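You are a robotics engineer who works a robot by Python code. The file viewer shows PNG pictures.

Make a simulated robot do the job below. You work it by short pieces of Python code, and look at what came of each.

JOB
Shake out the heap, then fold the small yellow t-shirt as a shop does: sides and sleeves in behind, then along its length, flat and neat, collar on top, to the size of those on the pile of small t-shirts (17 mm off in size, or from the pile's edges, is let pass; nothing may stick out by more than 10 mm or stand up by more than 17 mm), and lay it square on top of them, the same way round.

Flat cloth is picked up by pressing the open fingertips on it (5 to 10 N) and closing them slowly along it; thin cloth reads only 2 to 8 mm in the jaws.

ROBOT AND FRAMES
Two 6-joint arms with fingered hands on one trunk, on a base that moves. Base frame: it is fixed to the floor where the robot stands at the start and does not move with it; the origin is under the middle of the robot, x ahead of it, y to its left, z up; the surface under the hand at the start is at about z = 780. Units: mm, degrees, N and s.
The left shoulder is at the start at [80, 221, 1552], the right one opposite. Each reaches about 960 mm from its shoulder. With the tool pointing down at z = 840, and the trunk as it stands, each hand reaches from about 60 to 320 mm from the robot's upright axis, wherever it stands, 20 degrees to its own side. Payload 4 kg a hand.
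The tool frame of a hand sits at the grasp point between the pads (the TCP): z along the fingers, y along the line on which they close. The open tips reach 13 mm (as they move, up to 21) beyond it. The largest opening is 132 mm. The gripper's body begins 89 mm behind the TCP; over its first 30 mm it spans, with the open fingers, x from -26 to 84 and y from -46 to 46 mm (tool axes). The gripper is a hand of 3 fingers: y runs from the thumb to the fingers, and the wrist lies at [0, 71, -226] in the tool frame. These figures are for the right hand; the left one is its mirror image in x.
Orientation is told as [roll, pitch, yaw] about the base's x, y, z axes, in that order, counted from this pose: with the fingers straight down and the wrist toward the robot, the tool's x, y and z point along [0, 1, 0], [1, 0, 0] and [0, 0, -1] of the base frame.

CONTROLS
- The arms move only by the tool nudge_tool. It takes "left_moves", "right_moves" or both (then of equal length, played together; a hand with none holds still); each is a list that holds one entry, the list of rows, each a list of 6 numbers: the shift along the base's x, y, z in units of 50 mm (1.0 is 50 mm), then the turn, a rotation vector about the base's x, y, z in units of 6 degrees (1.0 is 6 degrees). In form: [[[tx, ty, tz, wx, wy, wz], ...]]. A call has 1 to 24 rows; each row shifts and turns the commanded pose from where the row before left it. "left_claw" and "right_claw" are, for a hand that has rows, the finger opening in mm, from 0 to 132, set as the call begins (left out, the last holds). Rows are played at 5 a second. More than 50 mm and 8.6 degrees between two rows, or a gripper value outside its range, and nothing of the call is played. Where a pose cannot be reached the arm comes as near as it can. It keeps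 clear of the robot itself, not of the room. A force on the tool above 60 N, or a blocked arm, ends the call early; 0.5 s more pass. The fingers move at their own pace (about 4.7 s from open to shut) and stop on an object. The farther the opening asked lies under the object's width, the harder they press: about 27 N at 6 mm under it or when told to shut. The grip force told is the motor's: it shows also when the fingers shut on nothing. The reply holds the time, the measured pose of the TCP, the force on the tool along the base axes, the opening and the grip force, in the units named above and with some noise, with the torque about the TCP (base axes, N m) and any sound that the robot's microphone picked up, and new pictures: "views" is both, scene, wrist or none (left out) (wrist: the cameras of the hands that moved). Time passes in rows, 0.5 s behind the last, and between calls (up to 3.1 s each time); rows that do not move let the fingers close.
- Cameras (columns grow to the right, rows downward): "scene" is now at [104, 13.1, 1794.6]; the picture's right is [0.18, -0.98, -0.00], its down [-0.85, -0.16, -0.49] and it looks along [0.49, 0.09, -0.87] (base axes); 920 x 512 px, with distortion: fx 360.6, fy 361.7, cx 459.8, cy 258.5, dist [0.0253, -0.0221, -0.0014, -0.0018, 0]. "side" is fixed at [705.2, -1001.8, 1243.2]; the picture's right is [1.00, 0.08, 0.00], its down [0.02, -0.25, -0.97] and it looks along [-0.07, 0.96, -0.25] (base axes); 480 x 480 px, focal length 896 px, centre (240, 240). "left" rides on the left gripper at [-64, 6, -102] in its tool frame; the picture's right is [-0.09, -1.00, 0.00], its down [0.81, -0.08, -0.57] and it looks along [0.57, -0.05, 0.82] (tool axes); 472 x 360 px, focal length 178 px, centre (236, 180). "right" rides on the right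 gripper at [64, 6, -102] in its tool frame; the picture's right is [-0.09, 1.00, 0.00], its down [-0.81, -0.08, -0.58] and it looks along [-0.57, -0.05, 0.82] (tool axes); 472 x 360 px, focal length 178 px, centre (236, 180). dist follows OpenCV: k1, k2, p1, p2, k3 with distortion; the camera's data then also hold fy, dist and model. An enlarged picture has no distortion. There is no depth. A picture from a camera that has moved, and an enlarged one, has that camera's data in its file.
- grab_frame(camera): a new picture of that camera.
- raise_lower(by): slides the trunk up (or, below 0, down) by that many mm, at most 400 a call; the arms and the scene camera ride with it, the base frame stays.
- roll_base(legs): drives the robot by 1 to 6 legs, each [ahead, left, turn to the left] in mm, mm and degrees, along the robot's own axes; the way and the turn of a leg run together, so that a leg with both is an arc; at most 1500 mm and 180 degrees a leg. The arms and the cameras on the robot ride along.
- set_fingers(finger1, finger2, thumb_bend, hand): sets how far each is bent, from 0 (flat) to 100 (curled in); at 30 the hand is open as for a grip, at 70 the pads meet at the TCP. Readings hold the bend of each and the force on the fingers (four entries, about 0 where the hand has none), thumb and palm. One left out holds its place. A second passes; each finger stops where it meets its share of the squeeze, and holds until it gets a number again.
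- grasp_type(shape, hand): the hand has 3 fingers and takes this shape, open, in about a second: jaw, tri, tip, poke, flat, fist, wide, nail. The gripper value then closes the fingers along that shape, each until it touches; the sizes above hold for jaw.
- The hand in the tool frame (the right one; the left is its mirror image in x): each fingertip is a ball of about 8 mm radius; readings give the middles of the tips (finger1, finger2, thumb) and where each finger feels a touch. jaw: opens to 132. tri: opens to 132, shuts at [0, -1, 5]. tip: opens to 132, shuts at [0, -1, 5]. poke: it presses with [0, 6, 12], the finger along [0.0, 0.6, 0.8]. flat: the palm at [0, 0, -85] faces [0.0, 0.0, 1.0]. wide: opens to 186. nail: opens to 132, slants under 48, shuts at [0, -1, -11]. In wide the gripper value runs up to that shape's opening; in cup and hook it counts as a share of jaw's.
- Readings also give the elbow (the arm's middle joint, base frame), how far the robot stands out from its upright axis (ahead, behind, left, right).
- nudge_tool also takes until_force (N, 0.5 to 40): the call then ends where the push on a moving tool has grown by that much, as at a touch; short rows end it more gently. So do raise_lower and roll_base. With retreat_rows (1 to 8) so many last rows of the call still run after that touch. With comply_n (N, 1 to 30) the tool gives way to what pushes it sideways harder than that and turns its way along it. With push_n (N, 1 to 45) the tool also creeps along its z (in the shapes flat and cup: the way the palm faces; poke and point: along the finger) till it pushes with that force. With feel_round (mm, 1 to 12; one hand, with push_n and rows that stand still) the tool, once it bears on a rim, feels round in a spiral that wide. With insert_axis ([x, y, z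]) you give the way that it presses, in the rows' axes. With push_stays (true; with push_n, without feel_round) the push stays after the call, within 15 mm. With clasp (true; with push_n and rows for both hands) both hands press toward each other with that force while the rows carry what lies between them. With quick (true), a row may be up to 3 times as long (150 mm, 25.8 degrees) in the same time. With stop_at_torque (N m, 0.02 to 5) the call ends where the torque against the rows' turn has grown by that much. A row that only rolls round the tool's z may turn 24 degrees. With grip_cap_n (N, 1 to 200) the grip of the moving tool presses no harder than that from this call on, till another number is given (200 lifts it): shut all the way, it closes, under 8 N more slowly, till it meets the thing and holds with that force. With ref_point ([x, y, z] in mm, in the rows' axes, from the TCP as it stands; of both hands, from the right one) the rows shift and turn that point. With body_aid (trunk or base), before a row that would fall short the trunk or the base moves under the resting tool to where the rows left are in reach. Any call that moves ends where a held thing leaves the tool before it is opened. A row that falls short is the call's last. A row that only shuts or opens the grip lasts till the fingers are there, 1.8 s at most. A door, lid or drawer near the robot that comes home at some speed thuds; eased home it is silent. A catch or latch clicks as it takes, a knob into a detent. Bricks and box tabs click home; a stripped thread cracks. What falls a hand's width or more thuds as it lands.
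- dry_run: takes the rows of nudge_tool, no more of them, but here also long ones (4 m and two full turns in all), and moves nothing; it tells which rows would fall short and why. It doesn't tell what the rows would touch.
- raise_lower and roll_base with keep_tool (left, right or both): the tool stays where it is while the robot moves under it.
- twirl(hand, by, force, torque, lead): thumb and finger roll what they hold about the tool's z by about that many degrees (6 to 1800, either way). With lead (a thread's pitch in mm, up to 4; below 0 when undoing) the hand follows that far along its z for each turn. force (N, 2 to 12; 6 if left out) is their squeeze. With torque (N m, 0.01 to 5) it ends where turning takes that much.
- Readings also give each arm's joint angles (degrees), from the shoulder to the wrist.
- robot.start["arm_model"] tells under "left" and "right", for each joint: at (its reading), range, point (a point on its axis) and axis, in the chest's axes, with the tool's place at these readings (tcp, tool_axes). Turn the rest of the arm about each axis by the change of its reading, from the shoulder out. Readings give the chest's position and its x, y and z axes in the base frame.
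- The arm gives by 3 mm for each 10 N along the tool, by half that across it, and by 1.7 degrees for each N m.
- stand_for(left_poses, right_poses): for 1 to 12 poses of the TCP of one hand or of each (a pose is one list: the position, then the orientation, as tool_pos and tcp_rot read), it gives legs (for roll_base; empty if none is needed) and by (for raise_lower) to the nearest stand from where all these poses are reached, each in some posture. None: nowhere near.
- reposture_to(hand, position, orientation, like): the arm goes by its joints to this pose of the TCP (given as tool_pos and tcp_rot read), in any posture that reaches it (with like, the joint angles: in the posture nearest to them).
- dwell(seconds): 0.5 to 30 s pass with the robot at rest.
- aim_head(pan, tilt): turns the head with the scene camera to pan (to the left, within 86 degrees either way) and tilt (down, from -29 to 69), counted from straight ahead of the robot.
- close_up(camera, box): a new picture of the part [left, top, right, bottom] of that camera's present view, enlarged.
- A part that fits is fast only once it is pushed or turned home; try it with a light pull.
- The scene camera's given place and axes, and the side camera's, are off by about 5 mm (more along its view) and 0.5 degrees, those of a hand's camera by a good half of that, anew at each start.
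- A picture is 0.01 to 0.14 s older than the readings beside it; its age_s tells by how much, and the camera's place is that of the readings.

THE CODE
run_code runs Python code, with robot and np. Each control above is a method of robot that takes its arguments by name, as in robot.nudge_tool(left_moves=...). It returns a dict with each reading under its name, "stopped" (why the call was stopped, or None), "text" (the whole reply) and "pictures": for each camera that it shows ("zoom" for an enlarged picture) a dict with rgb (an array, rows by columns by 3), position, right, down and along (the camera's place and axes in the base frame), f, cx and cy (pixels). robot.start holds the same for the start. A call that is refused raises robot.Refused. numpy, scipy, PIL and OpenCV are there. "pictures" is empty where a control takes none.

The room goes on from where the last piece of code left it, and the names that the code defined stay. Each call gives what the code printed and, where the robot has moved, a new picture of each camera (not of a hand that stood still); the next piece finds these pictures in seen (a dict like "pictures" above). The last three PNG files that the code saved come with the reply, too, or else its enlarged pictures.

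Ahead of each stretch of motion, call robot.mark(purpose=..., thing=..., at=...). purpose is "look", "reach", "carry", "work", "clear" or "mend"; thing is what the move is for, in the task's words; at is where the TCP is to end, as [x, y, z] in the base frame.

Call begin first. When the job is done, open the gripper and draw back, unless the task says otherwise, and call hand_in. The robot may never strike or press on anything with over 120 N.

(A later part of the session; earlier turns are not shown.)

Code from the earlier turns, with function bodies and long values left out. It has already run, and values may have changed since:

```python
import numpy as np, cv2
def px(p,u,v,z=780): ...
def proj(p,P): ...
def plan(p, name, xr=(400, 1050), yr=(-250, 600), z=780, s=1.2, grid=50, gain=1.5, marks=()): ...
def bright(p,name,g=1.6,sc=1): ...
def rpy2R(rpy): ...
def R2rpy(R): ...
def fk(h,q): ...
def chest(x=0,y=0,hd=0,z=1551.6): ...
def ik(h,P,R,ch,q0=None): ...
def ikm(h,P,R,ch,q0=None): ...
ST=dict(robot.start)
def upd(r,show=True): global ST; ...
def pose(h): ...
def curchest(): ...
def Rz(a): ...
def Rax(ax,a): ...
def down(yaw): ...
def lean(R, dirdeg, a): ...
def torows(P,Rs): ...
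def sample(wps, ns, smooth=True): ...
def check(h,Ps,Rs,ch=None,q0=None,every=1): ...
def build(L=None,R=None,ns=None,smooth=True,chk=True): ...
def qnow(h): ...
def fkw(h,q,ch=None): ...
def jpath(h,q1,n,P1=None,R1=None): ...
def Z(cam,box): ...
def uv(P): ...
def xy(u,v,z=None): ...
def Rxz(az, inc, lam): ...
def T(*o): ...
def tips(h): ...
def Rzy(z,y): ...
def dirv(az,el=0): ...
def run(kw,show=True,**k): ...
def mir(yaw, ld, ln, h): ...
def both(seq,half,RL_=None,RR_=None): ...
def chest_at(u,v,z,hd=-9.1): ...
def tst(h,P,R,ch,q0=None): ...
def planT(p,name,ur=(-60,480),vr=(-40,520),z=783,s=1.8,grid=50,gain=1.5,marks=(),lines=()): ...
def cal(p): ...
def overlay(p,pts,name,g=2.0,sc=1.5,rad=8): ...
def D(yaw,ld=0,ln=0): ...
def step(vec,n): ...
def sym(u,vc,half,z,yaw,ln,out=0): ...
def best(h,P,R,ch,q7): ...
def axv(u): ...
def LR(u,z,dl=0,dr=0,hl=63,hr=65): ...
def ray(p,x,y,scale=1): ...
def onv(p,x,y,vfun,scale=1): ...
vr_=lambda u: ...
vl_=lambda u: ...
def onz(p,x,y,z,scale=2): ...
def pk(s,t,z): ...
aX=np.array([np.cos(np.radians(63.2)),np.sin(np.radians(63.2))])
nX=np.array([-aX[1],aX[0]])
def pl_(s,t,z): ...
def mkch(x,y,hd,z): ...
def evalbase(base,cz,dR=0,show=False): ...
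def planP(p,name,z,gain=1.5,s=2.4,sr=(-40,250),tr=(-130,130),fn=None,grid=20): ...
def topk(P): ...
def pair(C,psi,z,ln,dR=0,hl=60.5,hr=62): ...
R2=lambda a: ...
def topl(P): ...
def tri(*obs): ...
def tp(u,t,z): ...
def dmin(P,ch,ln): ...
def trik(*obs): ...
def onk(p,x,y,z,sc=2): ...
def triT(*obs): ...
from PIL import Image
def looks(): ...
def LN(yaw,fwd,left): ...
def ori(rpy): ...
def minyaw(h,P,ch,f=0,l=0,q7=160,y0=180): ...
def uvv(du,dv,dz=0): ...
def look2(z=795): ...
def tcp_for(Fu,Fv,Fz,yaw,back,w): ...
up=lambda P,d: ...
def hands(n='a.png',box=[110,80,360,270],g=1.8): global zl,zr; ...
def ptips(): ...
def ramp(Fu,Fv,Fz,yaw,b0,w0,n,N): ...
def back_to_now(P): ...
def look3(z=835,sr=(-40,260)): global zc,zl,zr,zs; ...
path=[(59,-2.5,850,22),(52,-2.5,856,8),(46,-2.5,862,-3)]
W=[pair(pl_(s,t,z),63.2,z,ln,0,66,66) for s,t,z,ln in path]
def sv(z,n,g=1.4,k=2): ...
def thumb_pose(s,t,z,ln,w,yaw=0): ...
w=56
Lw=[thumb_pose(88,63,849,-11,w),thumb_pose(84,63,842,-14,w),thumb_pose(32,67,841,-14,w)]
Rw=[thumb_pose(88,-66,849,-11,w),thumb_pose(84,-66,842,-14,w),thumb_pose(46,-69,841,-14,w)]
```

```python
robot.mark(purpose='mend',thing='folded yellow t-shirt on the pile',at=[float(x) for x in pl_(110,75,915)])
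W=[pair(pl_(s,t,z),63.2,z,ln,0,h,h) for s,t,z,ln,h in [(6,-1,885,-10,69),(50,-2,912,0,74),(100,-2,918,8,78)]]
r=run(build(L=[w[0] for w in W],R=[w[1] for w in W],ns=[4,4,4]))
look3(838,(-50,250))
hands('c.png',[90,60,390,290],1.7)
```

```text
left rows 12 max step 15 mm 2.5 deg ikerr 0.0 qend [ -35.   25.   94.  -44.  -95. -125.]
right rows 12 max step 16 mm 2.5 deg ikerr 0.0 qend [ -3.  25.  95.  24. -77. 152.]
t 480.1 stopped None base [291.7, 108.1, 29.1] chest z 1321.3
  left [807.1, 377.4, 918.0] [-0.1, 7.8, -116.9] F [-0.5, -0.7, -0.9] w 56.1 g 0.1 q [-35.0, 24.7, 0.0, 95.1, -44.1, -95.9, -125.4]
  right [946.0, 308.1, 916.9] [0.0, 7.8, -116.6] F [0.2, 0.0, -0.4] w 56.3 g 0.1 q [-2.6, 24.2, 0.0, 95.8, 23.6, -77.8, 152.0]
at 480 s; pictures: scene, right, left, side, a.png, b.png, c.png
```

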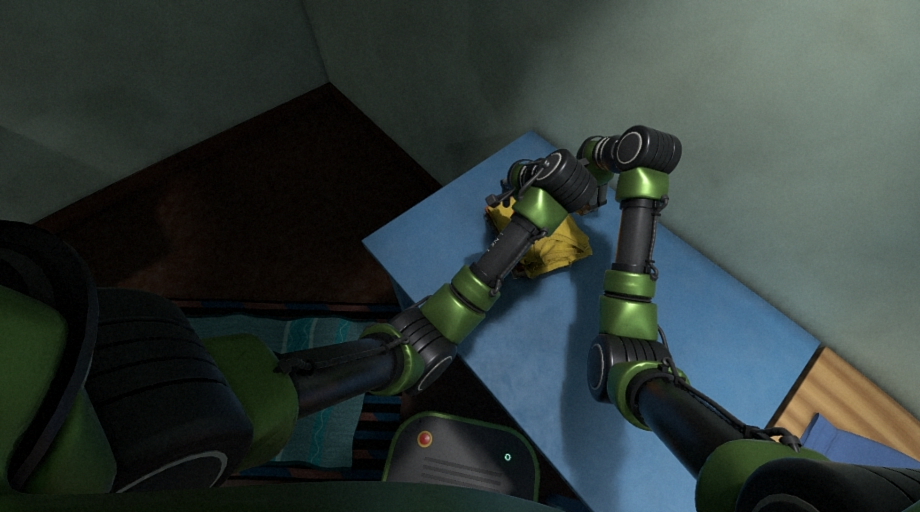

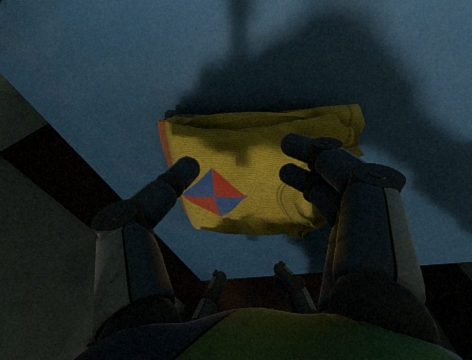

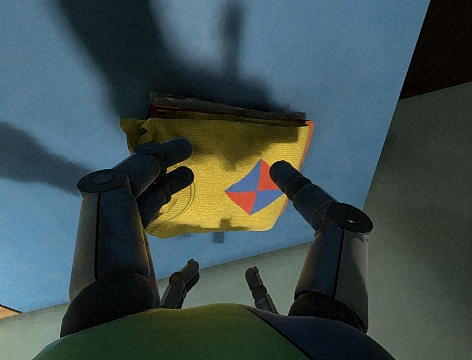

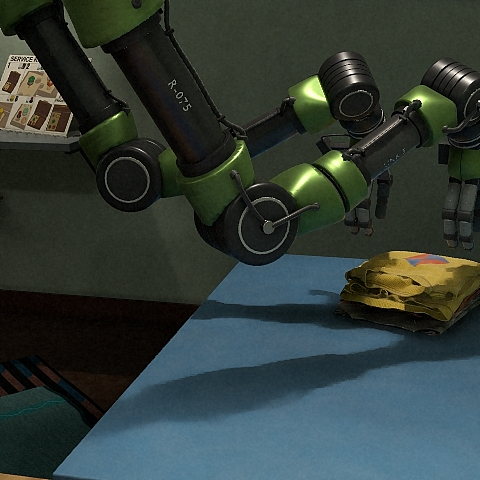

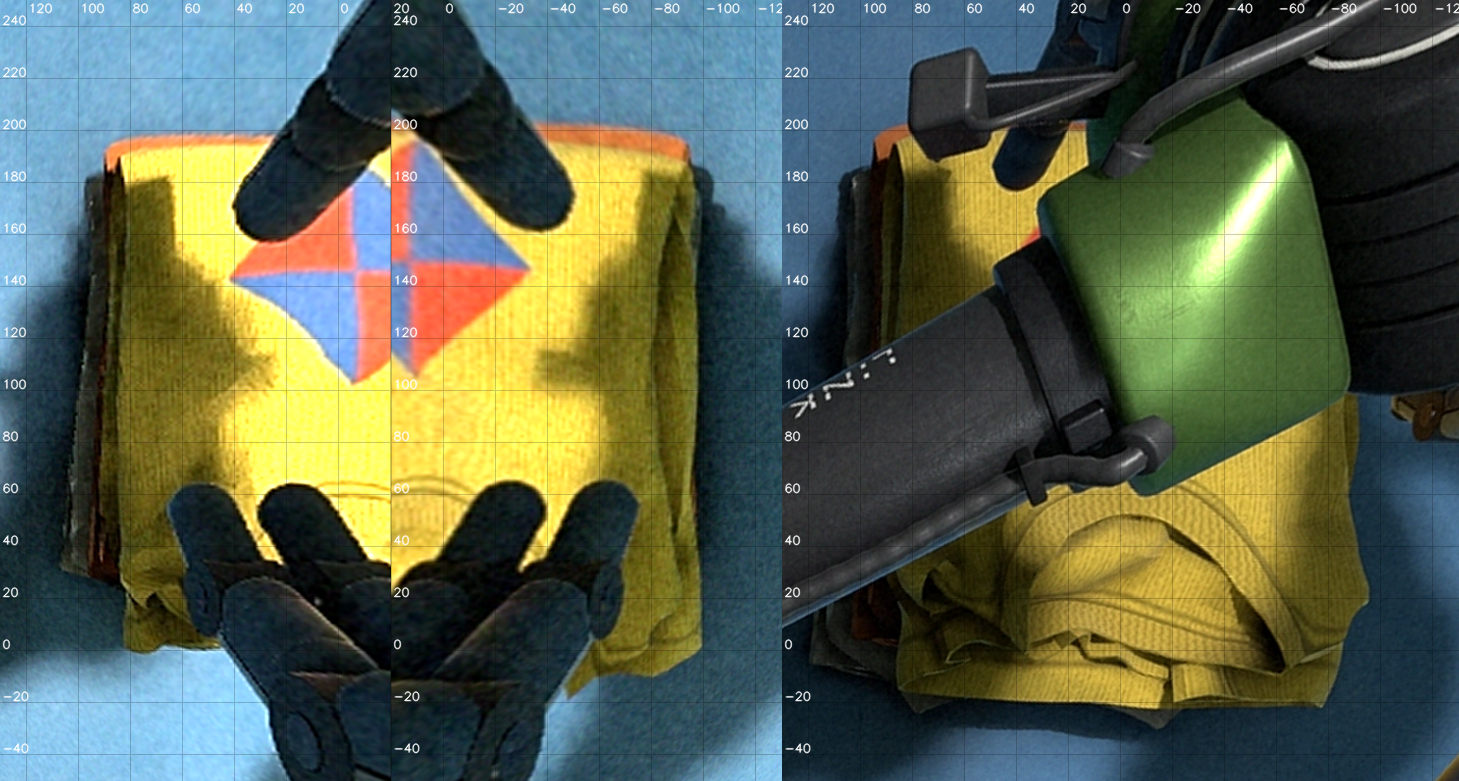

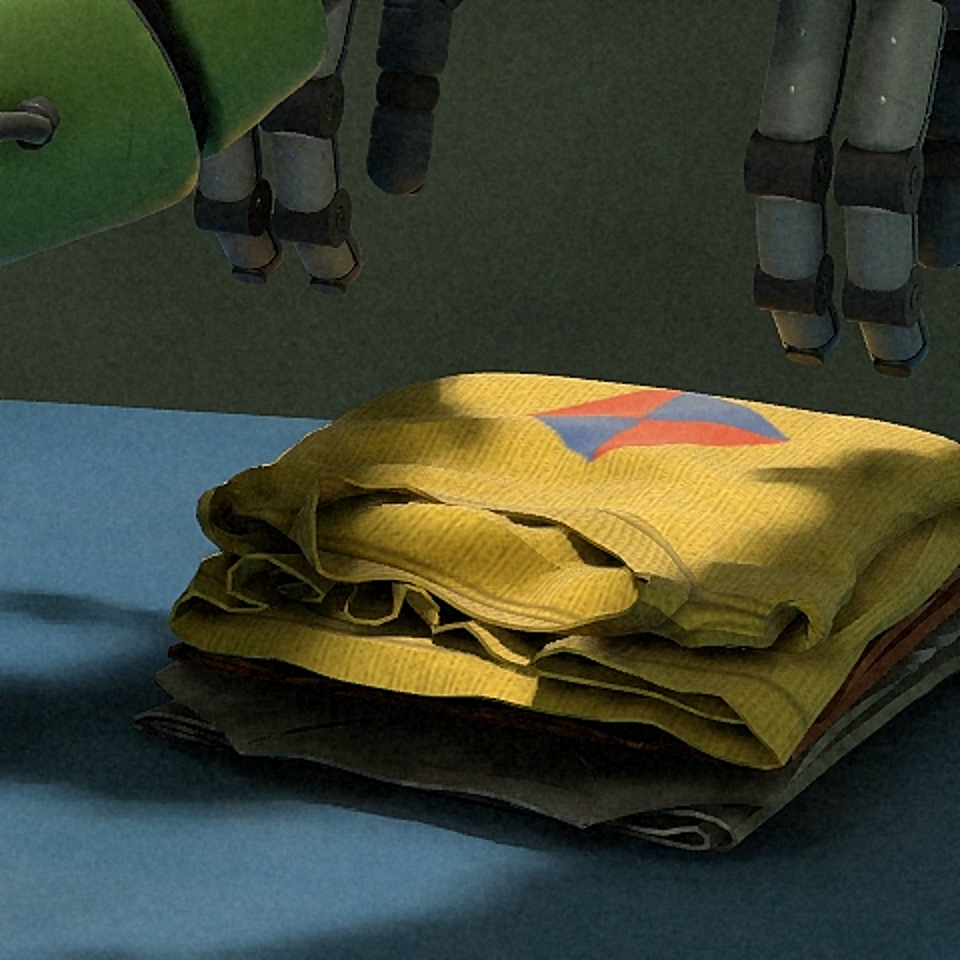

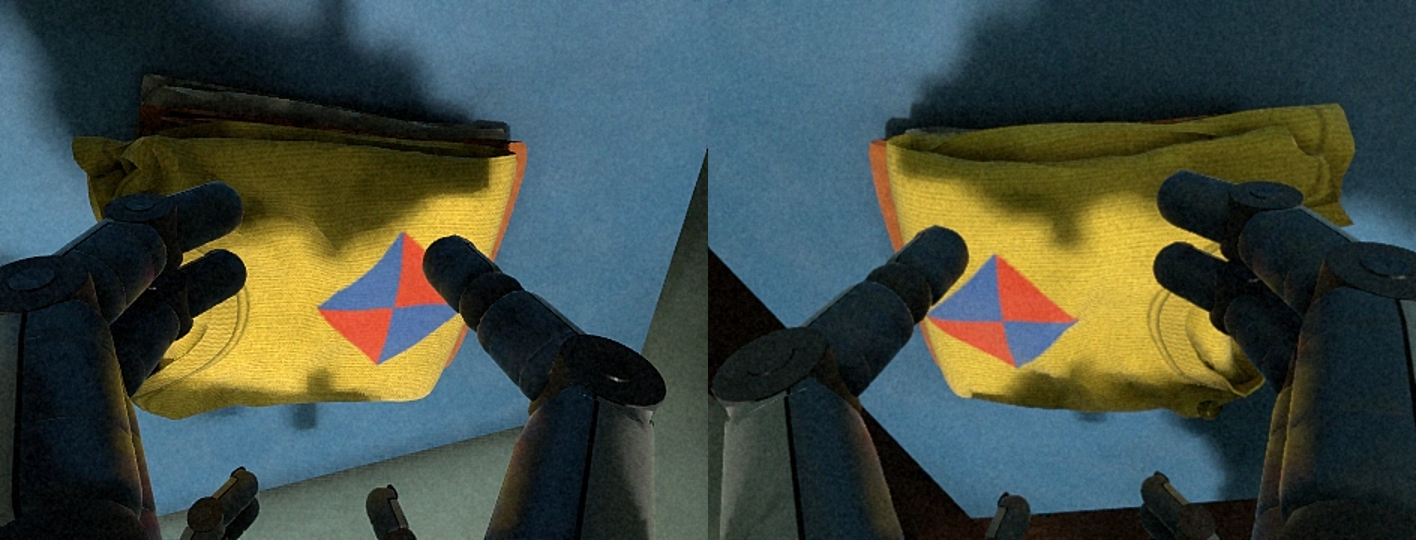

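```python
zc=cal(Z('scene',[515,225,605,290])); zs=Z('side',[330,235,480,335])
sv(zc,'a.png',1.9,1.5); sv(zs,'b.png',1.9,2.4)
zl=Z('left',[105,85,215,185]); zr=Z('right',[290,90,390,190]); Image.fromarray(np.hstack([sv(zl,None,2.6,1.5),sv(zr,None,2.8,1.5)])).save('c.png')
```

```text
at 480 s; pictures: a.png, b.png, c.png
```

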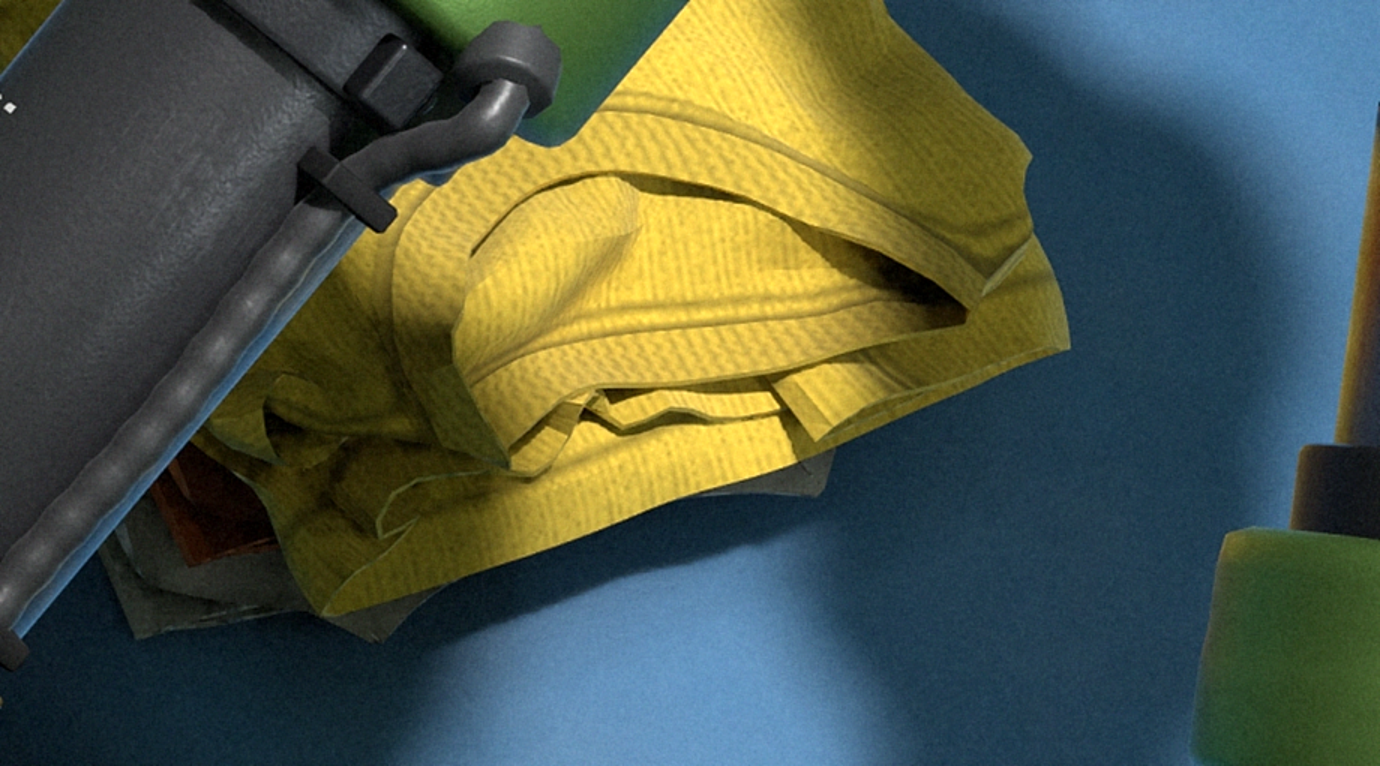

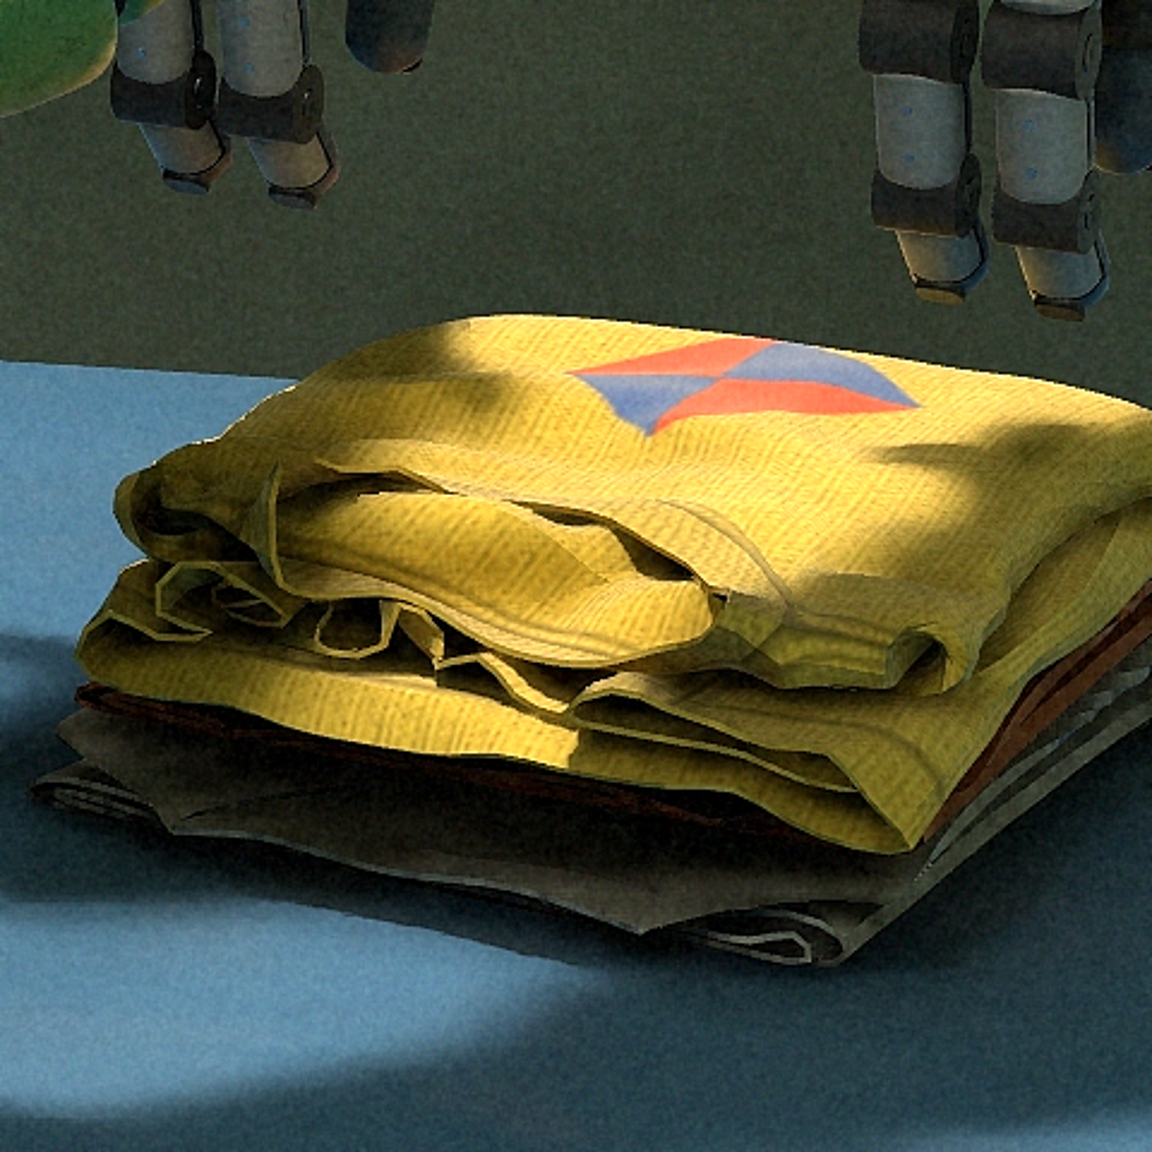

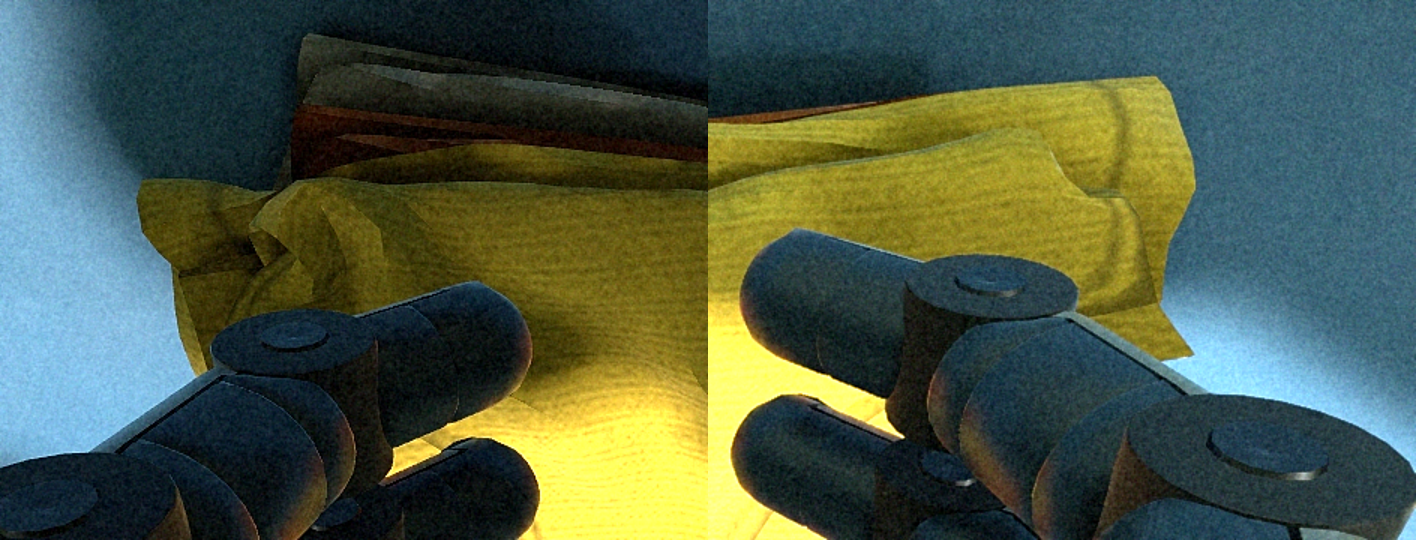

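```python
print('L neck',tri((zc,510,466,1.5),(zs,272,490,2.4)),tri((zc,510,466,1.5),(zs,278,462,2.4)))
print('R neck',tri((zc,968,320,1.5),(zs,718,595,2.4)),tri((zr,1192-708,355,1.5),(zs,718,595,2.4)))
print('L hem',tri((zc,324,615,1.5),(zs,78,655,2.4),(zl,140,185,1.5)))
print('R hem',tri((zc,1070,347,1.5),(zs,912,850,2.4)),tri((zc,1070,347,1.5),(zr,1190-708,170,1.5)))
print('R shoulder',tri((zc,1030,158,1.5),(zs,945,645,2.4),(zr,1040-708,135,1.5)))
print('L shoulder',tri((zc,282,462,1.5),(zl,252,228,1.5)))
print('front neck low',tri((zc,620,172,1.5),(zs,450,492,2.4)))
ql=robot.grab_frame(camera='left')['pictures']['left']; qr=robot.grab_frame(camera='right')['pictures']['right']
zl2=Z('left',[90,60,390,290]); zr2=Z('right',[90,60,390,290])
print('print L',tri((zl2,402,233,1.5),(zs,570,375,2.4)),'near',tri((zl2,319,308,1.5),(zs,650,435,2.4),(zr2,1077-708,320,1.5)),'R',tri((zl2,379,364,1.5),(zs,918,407,2.4),(zr2,998-708,256,1.5)),'mid',tri((zl2,395,305,1.5),(zs,720,377,2.4),(zr2,1003-708,322,1.5)))
```

```text
L neck (array([ -7.5,  43. , 861.7]), [4.4, 4.4]) (array([ -8.2,  43.4, 866.5]), [6.2, 6.2])
R neck (array([-15.9, -51.6, 859.8]), [1.8, 1.8]) (array([-10. , -54. , 857.5]), [3.3, 3.3])
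L hem (array([ -7.5,  77.7, 823.5]), [2.4, 1.5, 2.4])
R hem (array([-14.2, -90.9, 817.6]), [0.9, 0.9]) (array([-16.3, -81.4, 827.8]), [3.1, 3.1])
R shoulder (array([ 16.8, -89.2, 846. ]), [1.9, 3.9, 3.9])
L shoulder (array([ 17.4,  75. , 837.6]), [1.0, 1.0])
front neck low (array([ 28. ,   7.7, 866.1]), [10.6, 10.6])
print L (array([142.9,  41.1, 847.8]), [5.2, 5.2]) near (array([102.9,   2.8, 851.2]), [1.2, 2.3, 2.4]) R (array([139.7, -39.3, 853.9]), [1.8, 2.5, 2.0]) mid (array([143.5,   3.9, 852.7]), [2.2, 2.7, 2.2])
at 480 s; pictures: 842_zoom.png, 843_zoom.png
```

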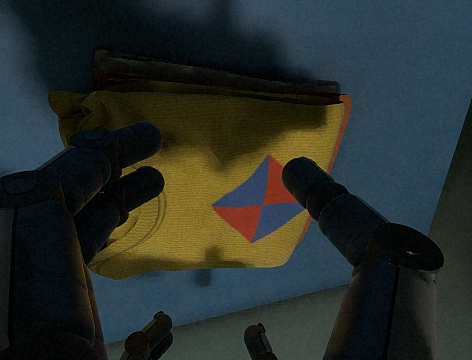

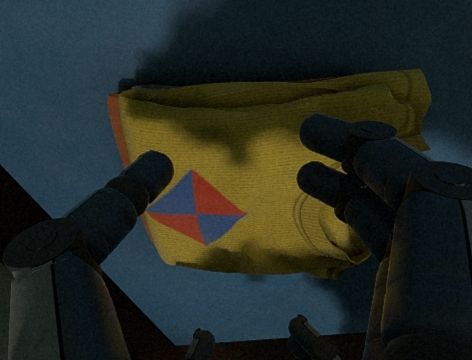

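```python
robot.mark(purpose='mend',thing='folded yellow t-shirt on the pile',at=[float(x) for x in pl_(168,62,838)])
W=[pair(pl_(s,t,z),63.2,z,ln,0,h,h) for s,t,z,ln,h in [(130,-4,885,3,68),(140,-4,850,0,64)]]
r=run(build(L=[w[0] for w in W],R=[w[1] for w in W],ns=[4,4]),show=False)
r=upd(robot.nudge_tool(left_moves=[step([0,0,-20],10)],right_moves=[step([0,0,-20],10)],until_force=3.5))
def ptl():
    for h in('left','right'): print(h,[topl(t).tolist() for t in tips(h)],ST[h+'_finger forces'])
ptl(); look3(832,(-50,250))
```

```text
left rows 8 max step 13 mm 1.2 deg ikerr 0.0 qend [ -28.   29.   78.  -35.  -87. -122.]
right rows 8 max step 12 mm 1.2 deg ikerr 0.0 qend [ -7.  31.  75.  18. -70. 152.]
t 483.8 stopped stopped in row 5 (right hand): the force on the tool changed by as much as was asked; the commanded pose now lies on the row's line, as far along as the tool got base [291.7, 108.1, 29.1] chest z 1321.3
  left [838.5, 406.7, 845.6] [0.0, -0.2, -116.9] F [-0.1, -0.3, 1.9] w 55.3 g 0.0 q [-28.6, 28.3, 0.0, 78.8, -34.8, -86.7, -121.6]
  right [953.0, 348.8, 846.5] [-0.2, 0.0, -116.9] F [0.0, -0.5, 2.3] w 55.9 g 0.1 q [-7.3, 29.9, 0.0, 76.3, 18.0, -70.2, 152.7]
left [[103.7, 72.2, 840.0], [104.2, 48.8, 839.9], [177.1, 59.7, 840.0]] [0.0, 0.0, 0.0, 0.1, 0.1, 0.0]
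right [[104.8, -79.8, 841.3], [103.0, -54.8, 841.7], [176.9, -67.8, 842.5]] [0.0, 0.0, 0.0, 0.1, 0.0, 0.0]
at 484 s; pictures: scene, right, left, side, a.png, b.png, c.png
```

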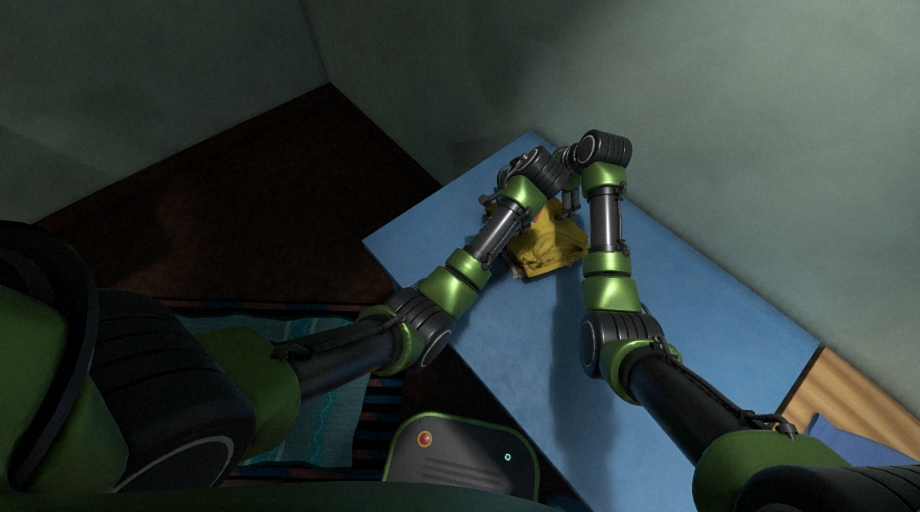

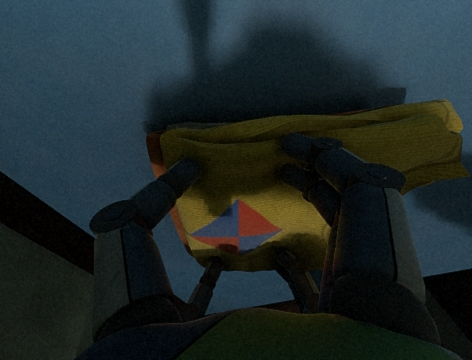

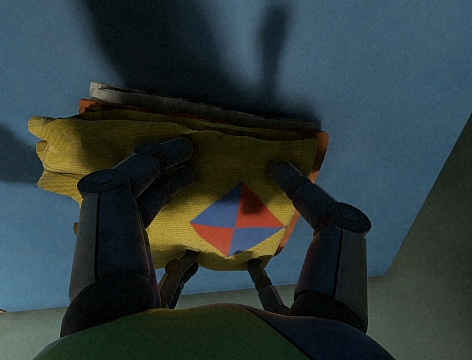

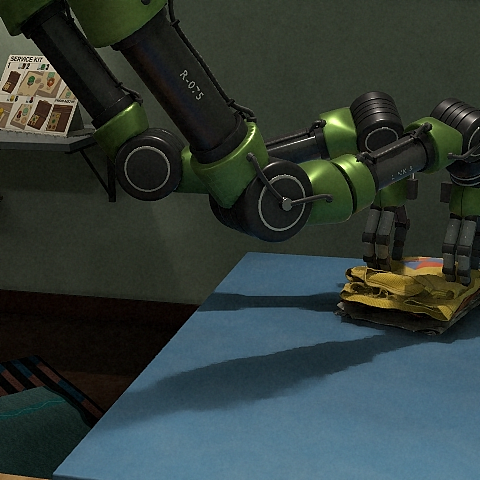

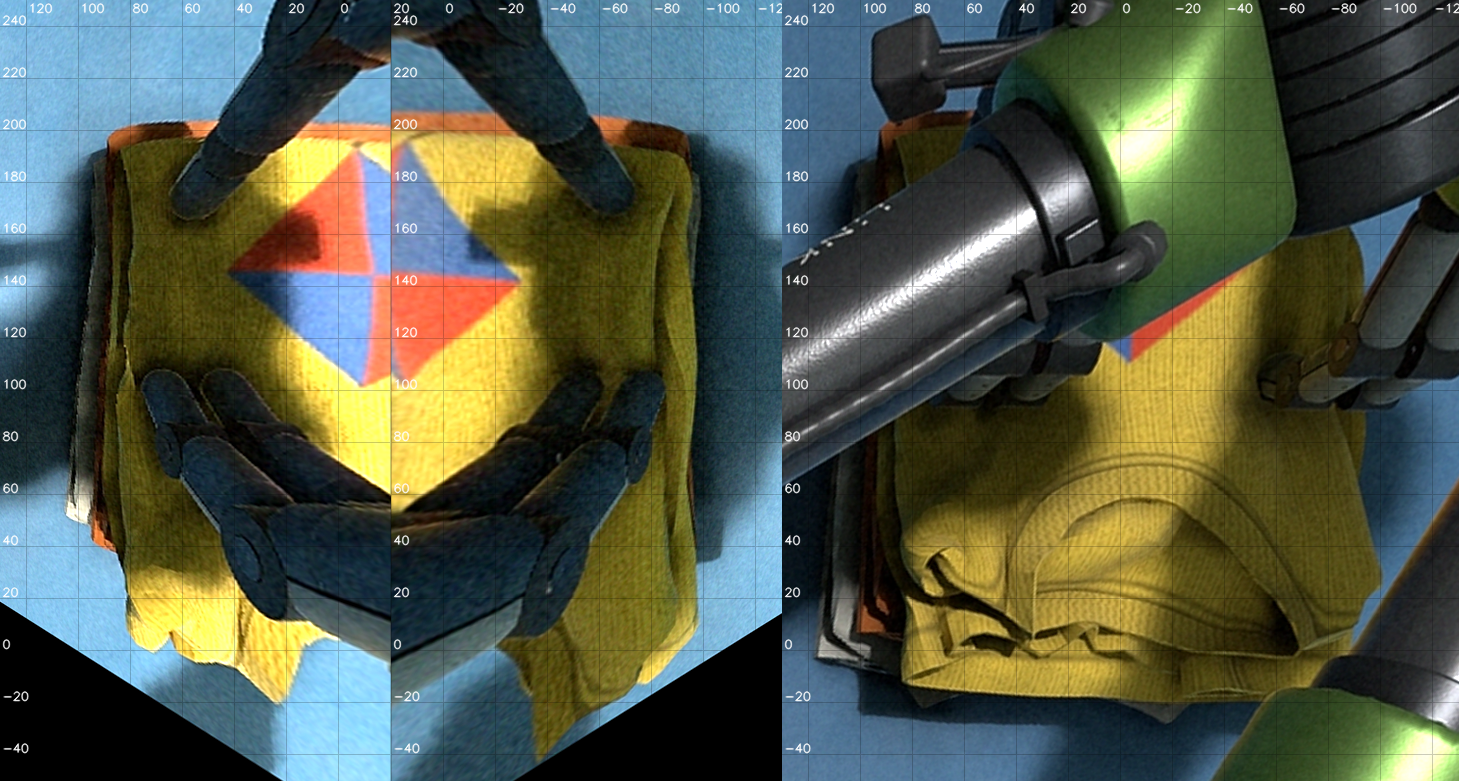

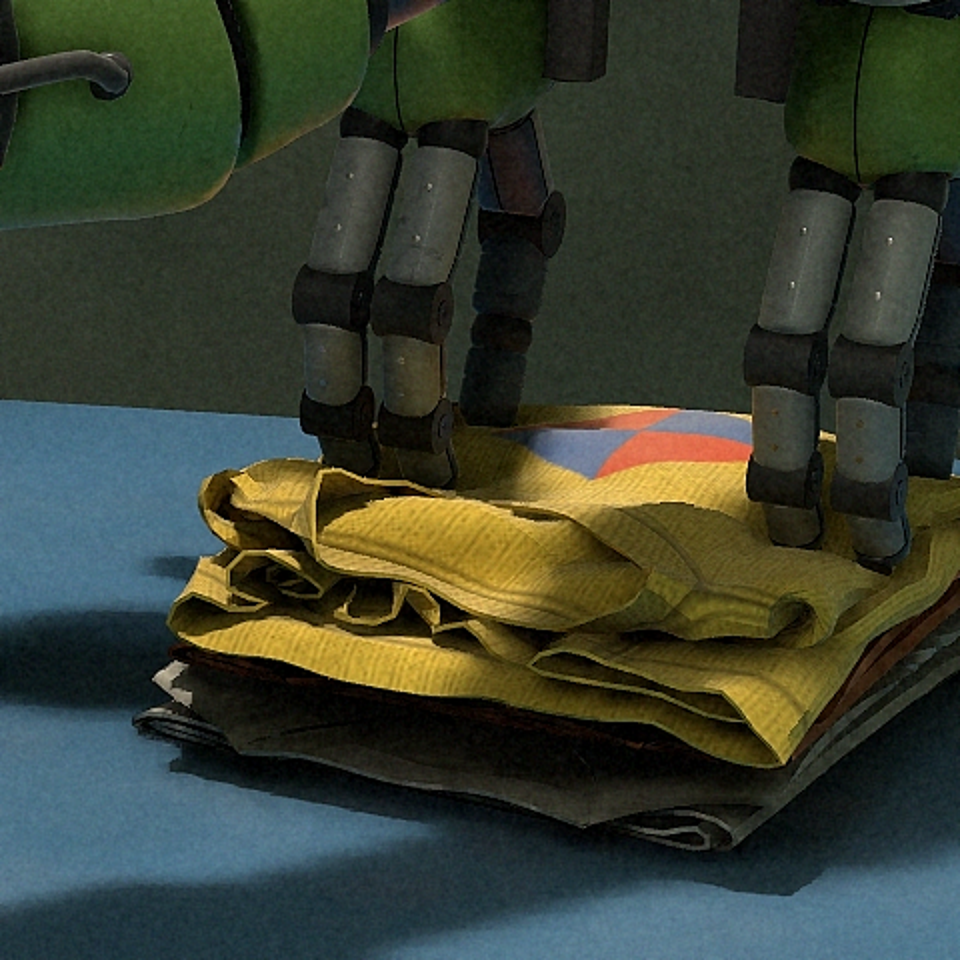

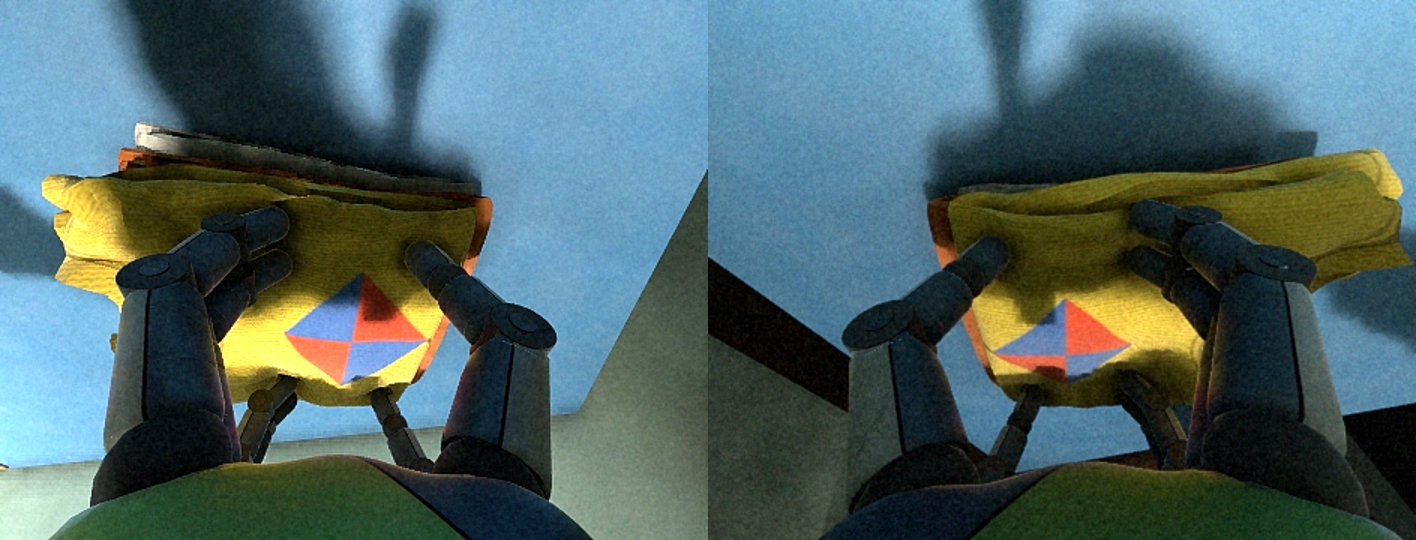

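```python
def stv(ds,dt,dz=0): return np.r_[ds*aX+dt*nX,dz]
r=upd(robot.nudge_tool(left_moves=[step(stv(14,2,-0.5),5)],right_moves=[step(stv(14,2,-0.5),5)]))
ptl(); look3(832,(-50,250))
```

```text
t 485.4 stopped None base [291.7, 108.1, 29.1] chest z 1321.3
  left [843.2, 419.9, 845.3] [0.0, -0.2, -116.9] F [0.0, -1.6, 0.7] w 55.9 g 0.1 q [-27.2, 29.1, 0.0, 77.3, -34.3, -85.4, -122.4]
  right [956.9, 361.7, 846.1] [-0.2, -0.1, -116.9] F [-0.1, -1.8, 1.7] w 56.3 g 0.1 q [-8.2, 31.8, 0.0, 73.1, 17.6, -68.7, 153.1]
left [[117.6, 73.9, 839.7], [117.5, 50.3, 839.9], [190.6, 62.0, 840.6]] [0.1, 0.0, 0.0, 0.1, 0.0, 0.0]
right [[118.1, -77.5, 840.9], [116.2, -52.5, 841.4], [190.2, -65.4, 842.0]] [0.0, 0.1, 0.0, 0.0, 0.1, 0.0]
at 486 s; pictures: scene, right, left, side, a.png, b.png, c.png
```

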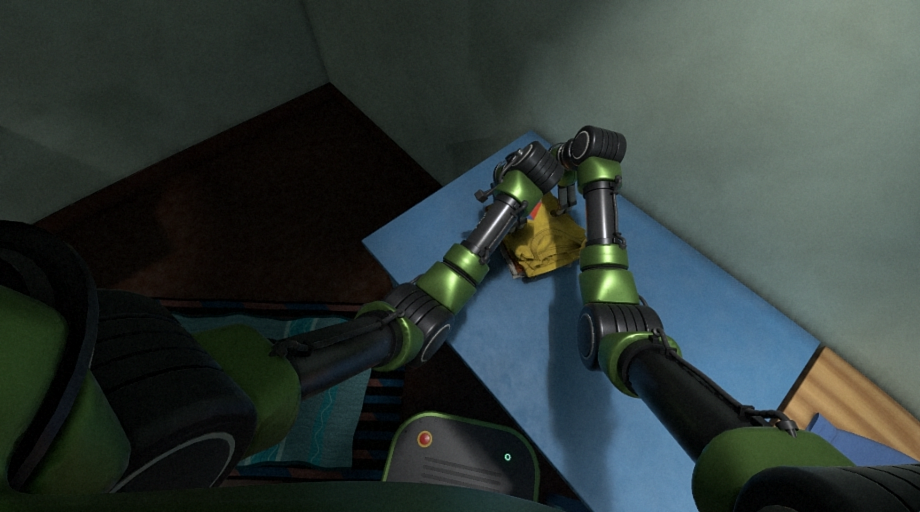

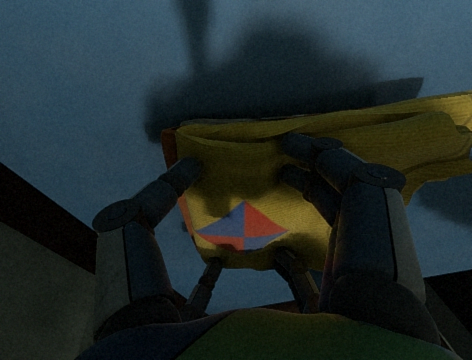

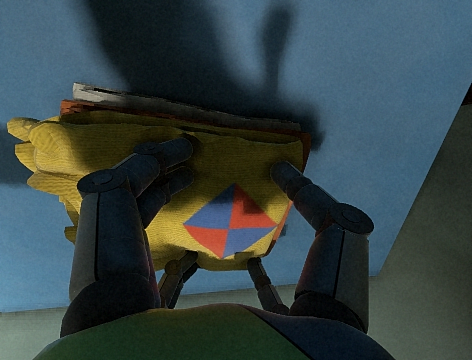

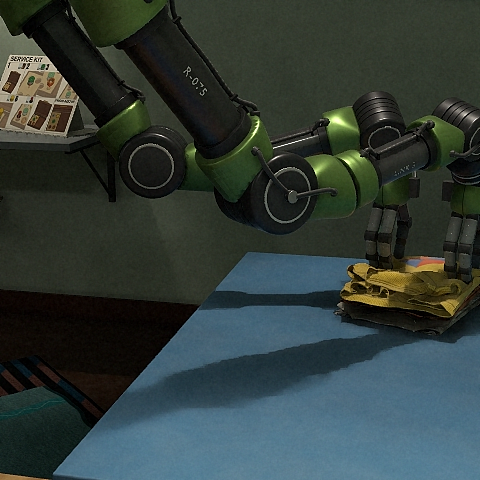

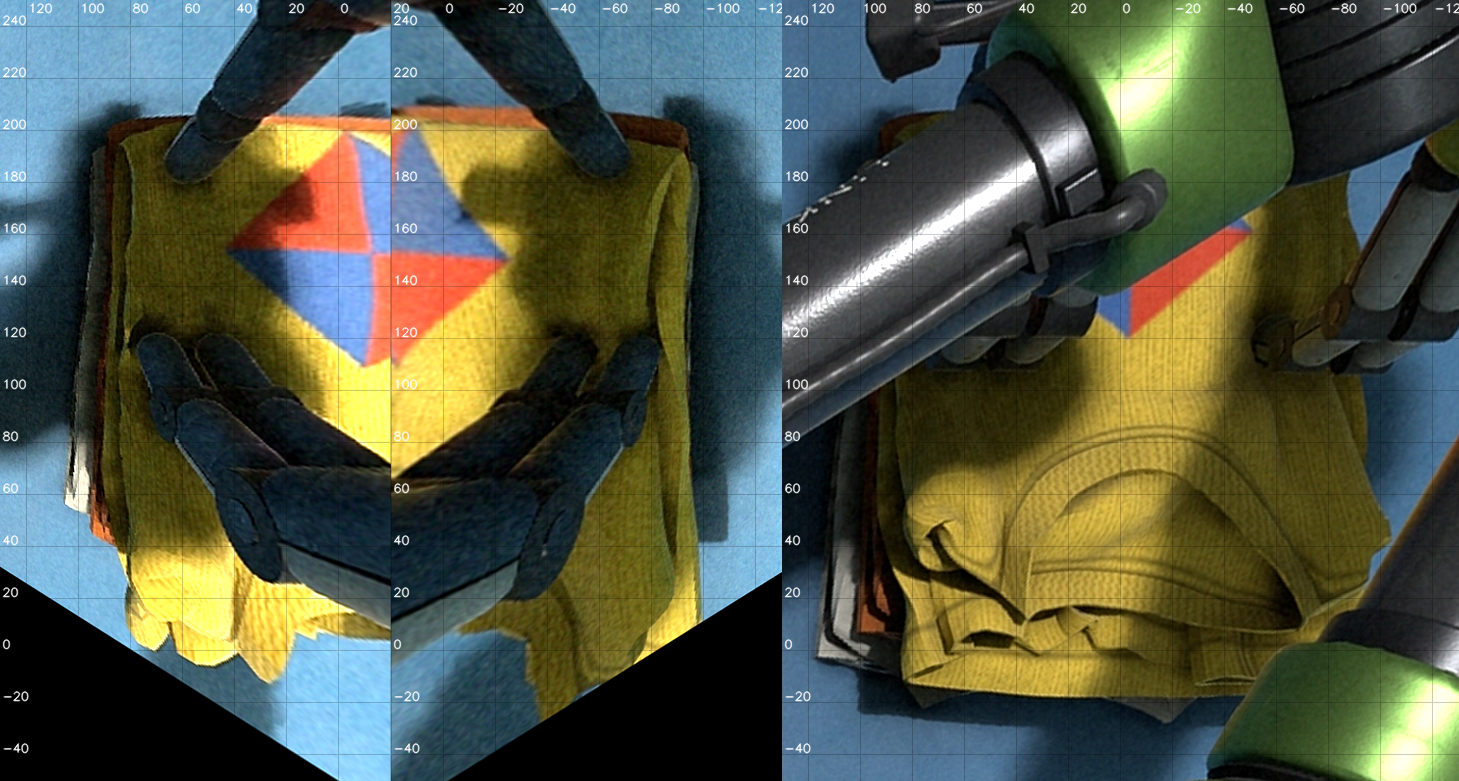

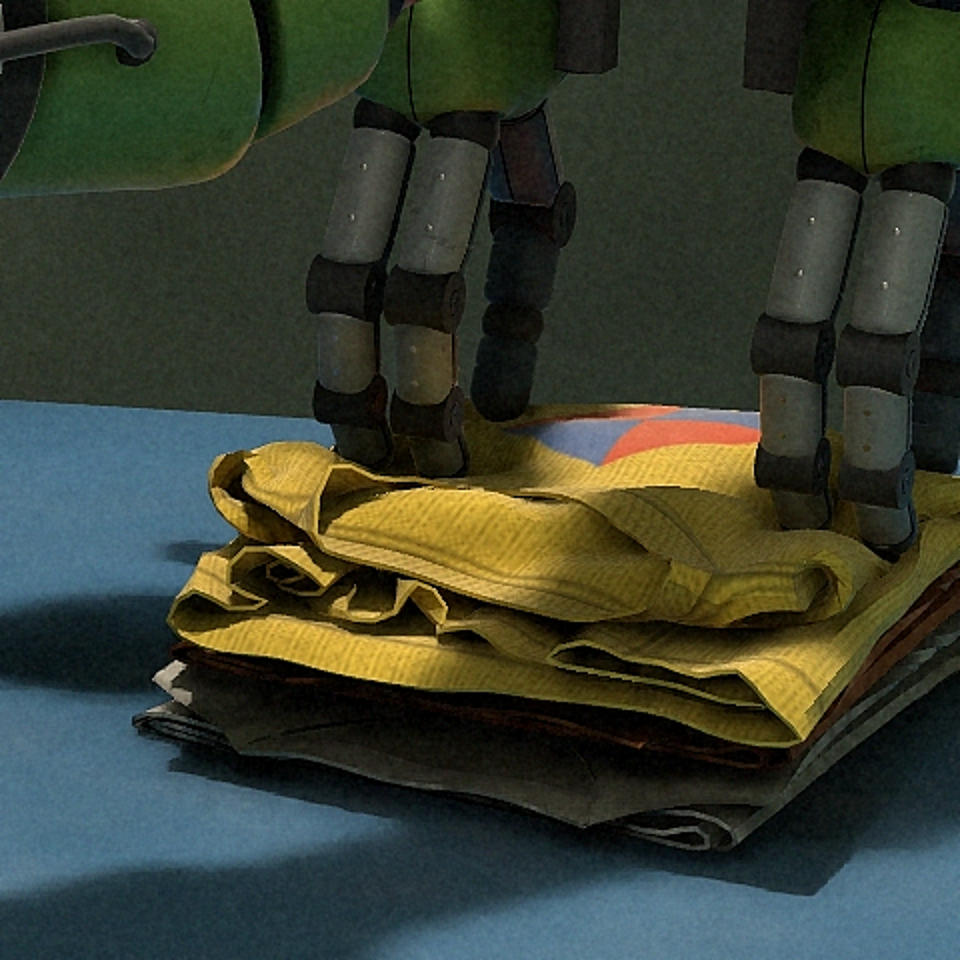

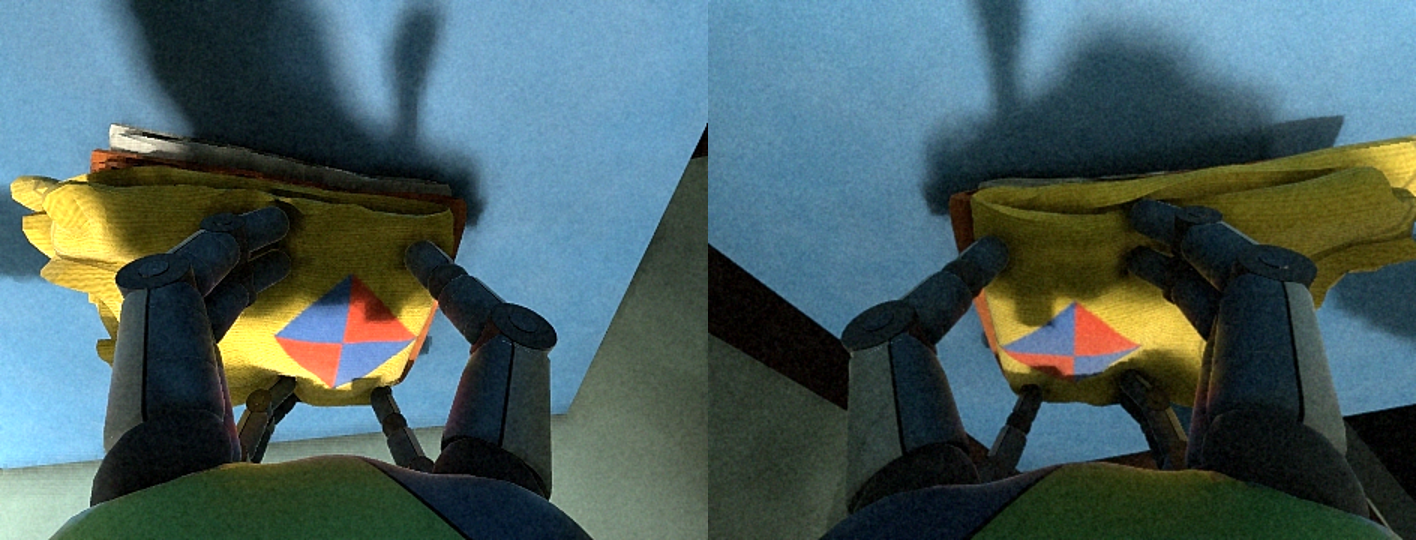

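```python
mv=[step(stv(-2,0,-2),2)+step(stv(-24,0,0),8)]
r=upd(robot.nudge_tool(left_moves=mv,right_moves=mv))
ptl(); look3(832,(-50,250))
```

```text
t 491.9 stopped None base [291.7, 108.1, 29.1] chest z 1321.3
  left [831.3, 397.7, 843.6] [0.1, -0.2, -116.9] F [0.8, 1.3, 2.9] w 56.3 g 0.1 q [-29.6, 27.1, 0.0, 80.3, -35.1, -87.5, -121.0]
  right [945.8, 339.7, 844.8] [-0.2, 0.2, -117.0] F [1.2, 2.3, 3.4] w 56.4 g 0.0 q [-7.0, 27.9, 0.0, 79.2, 18.2, -71.0, 152.6]
left [[92.4, 74.5, 838.0], [91.2, 51.3, 838.7], [165.4, 62.6, 838.9]] [0.1, 0.0, 0.1, 0.1, 0.0, 0.1]
right [[93.4, -77.4, 839.4], [91.1, -52.8, 839.5], [165.6, -65.5, 840.9]] [0.1, 0.0, 0.0, 0.0, 0.0, 0.1]
at 492 s; pictures: scene, right, left, side, a.png, b.png, c.png
```

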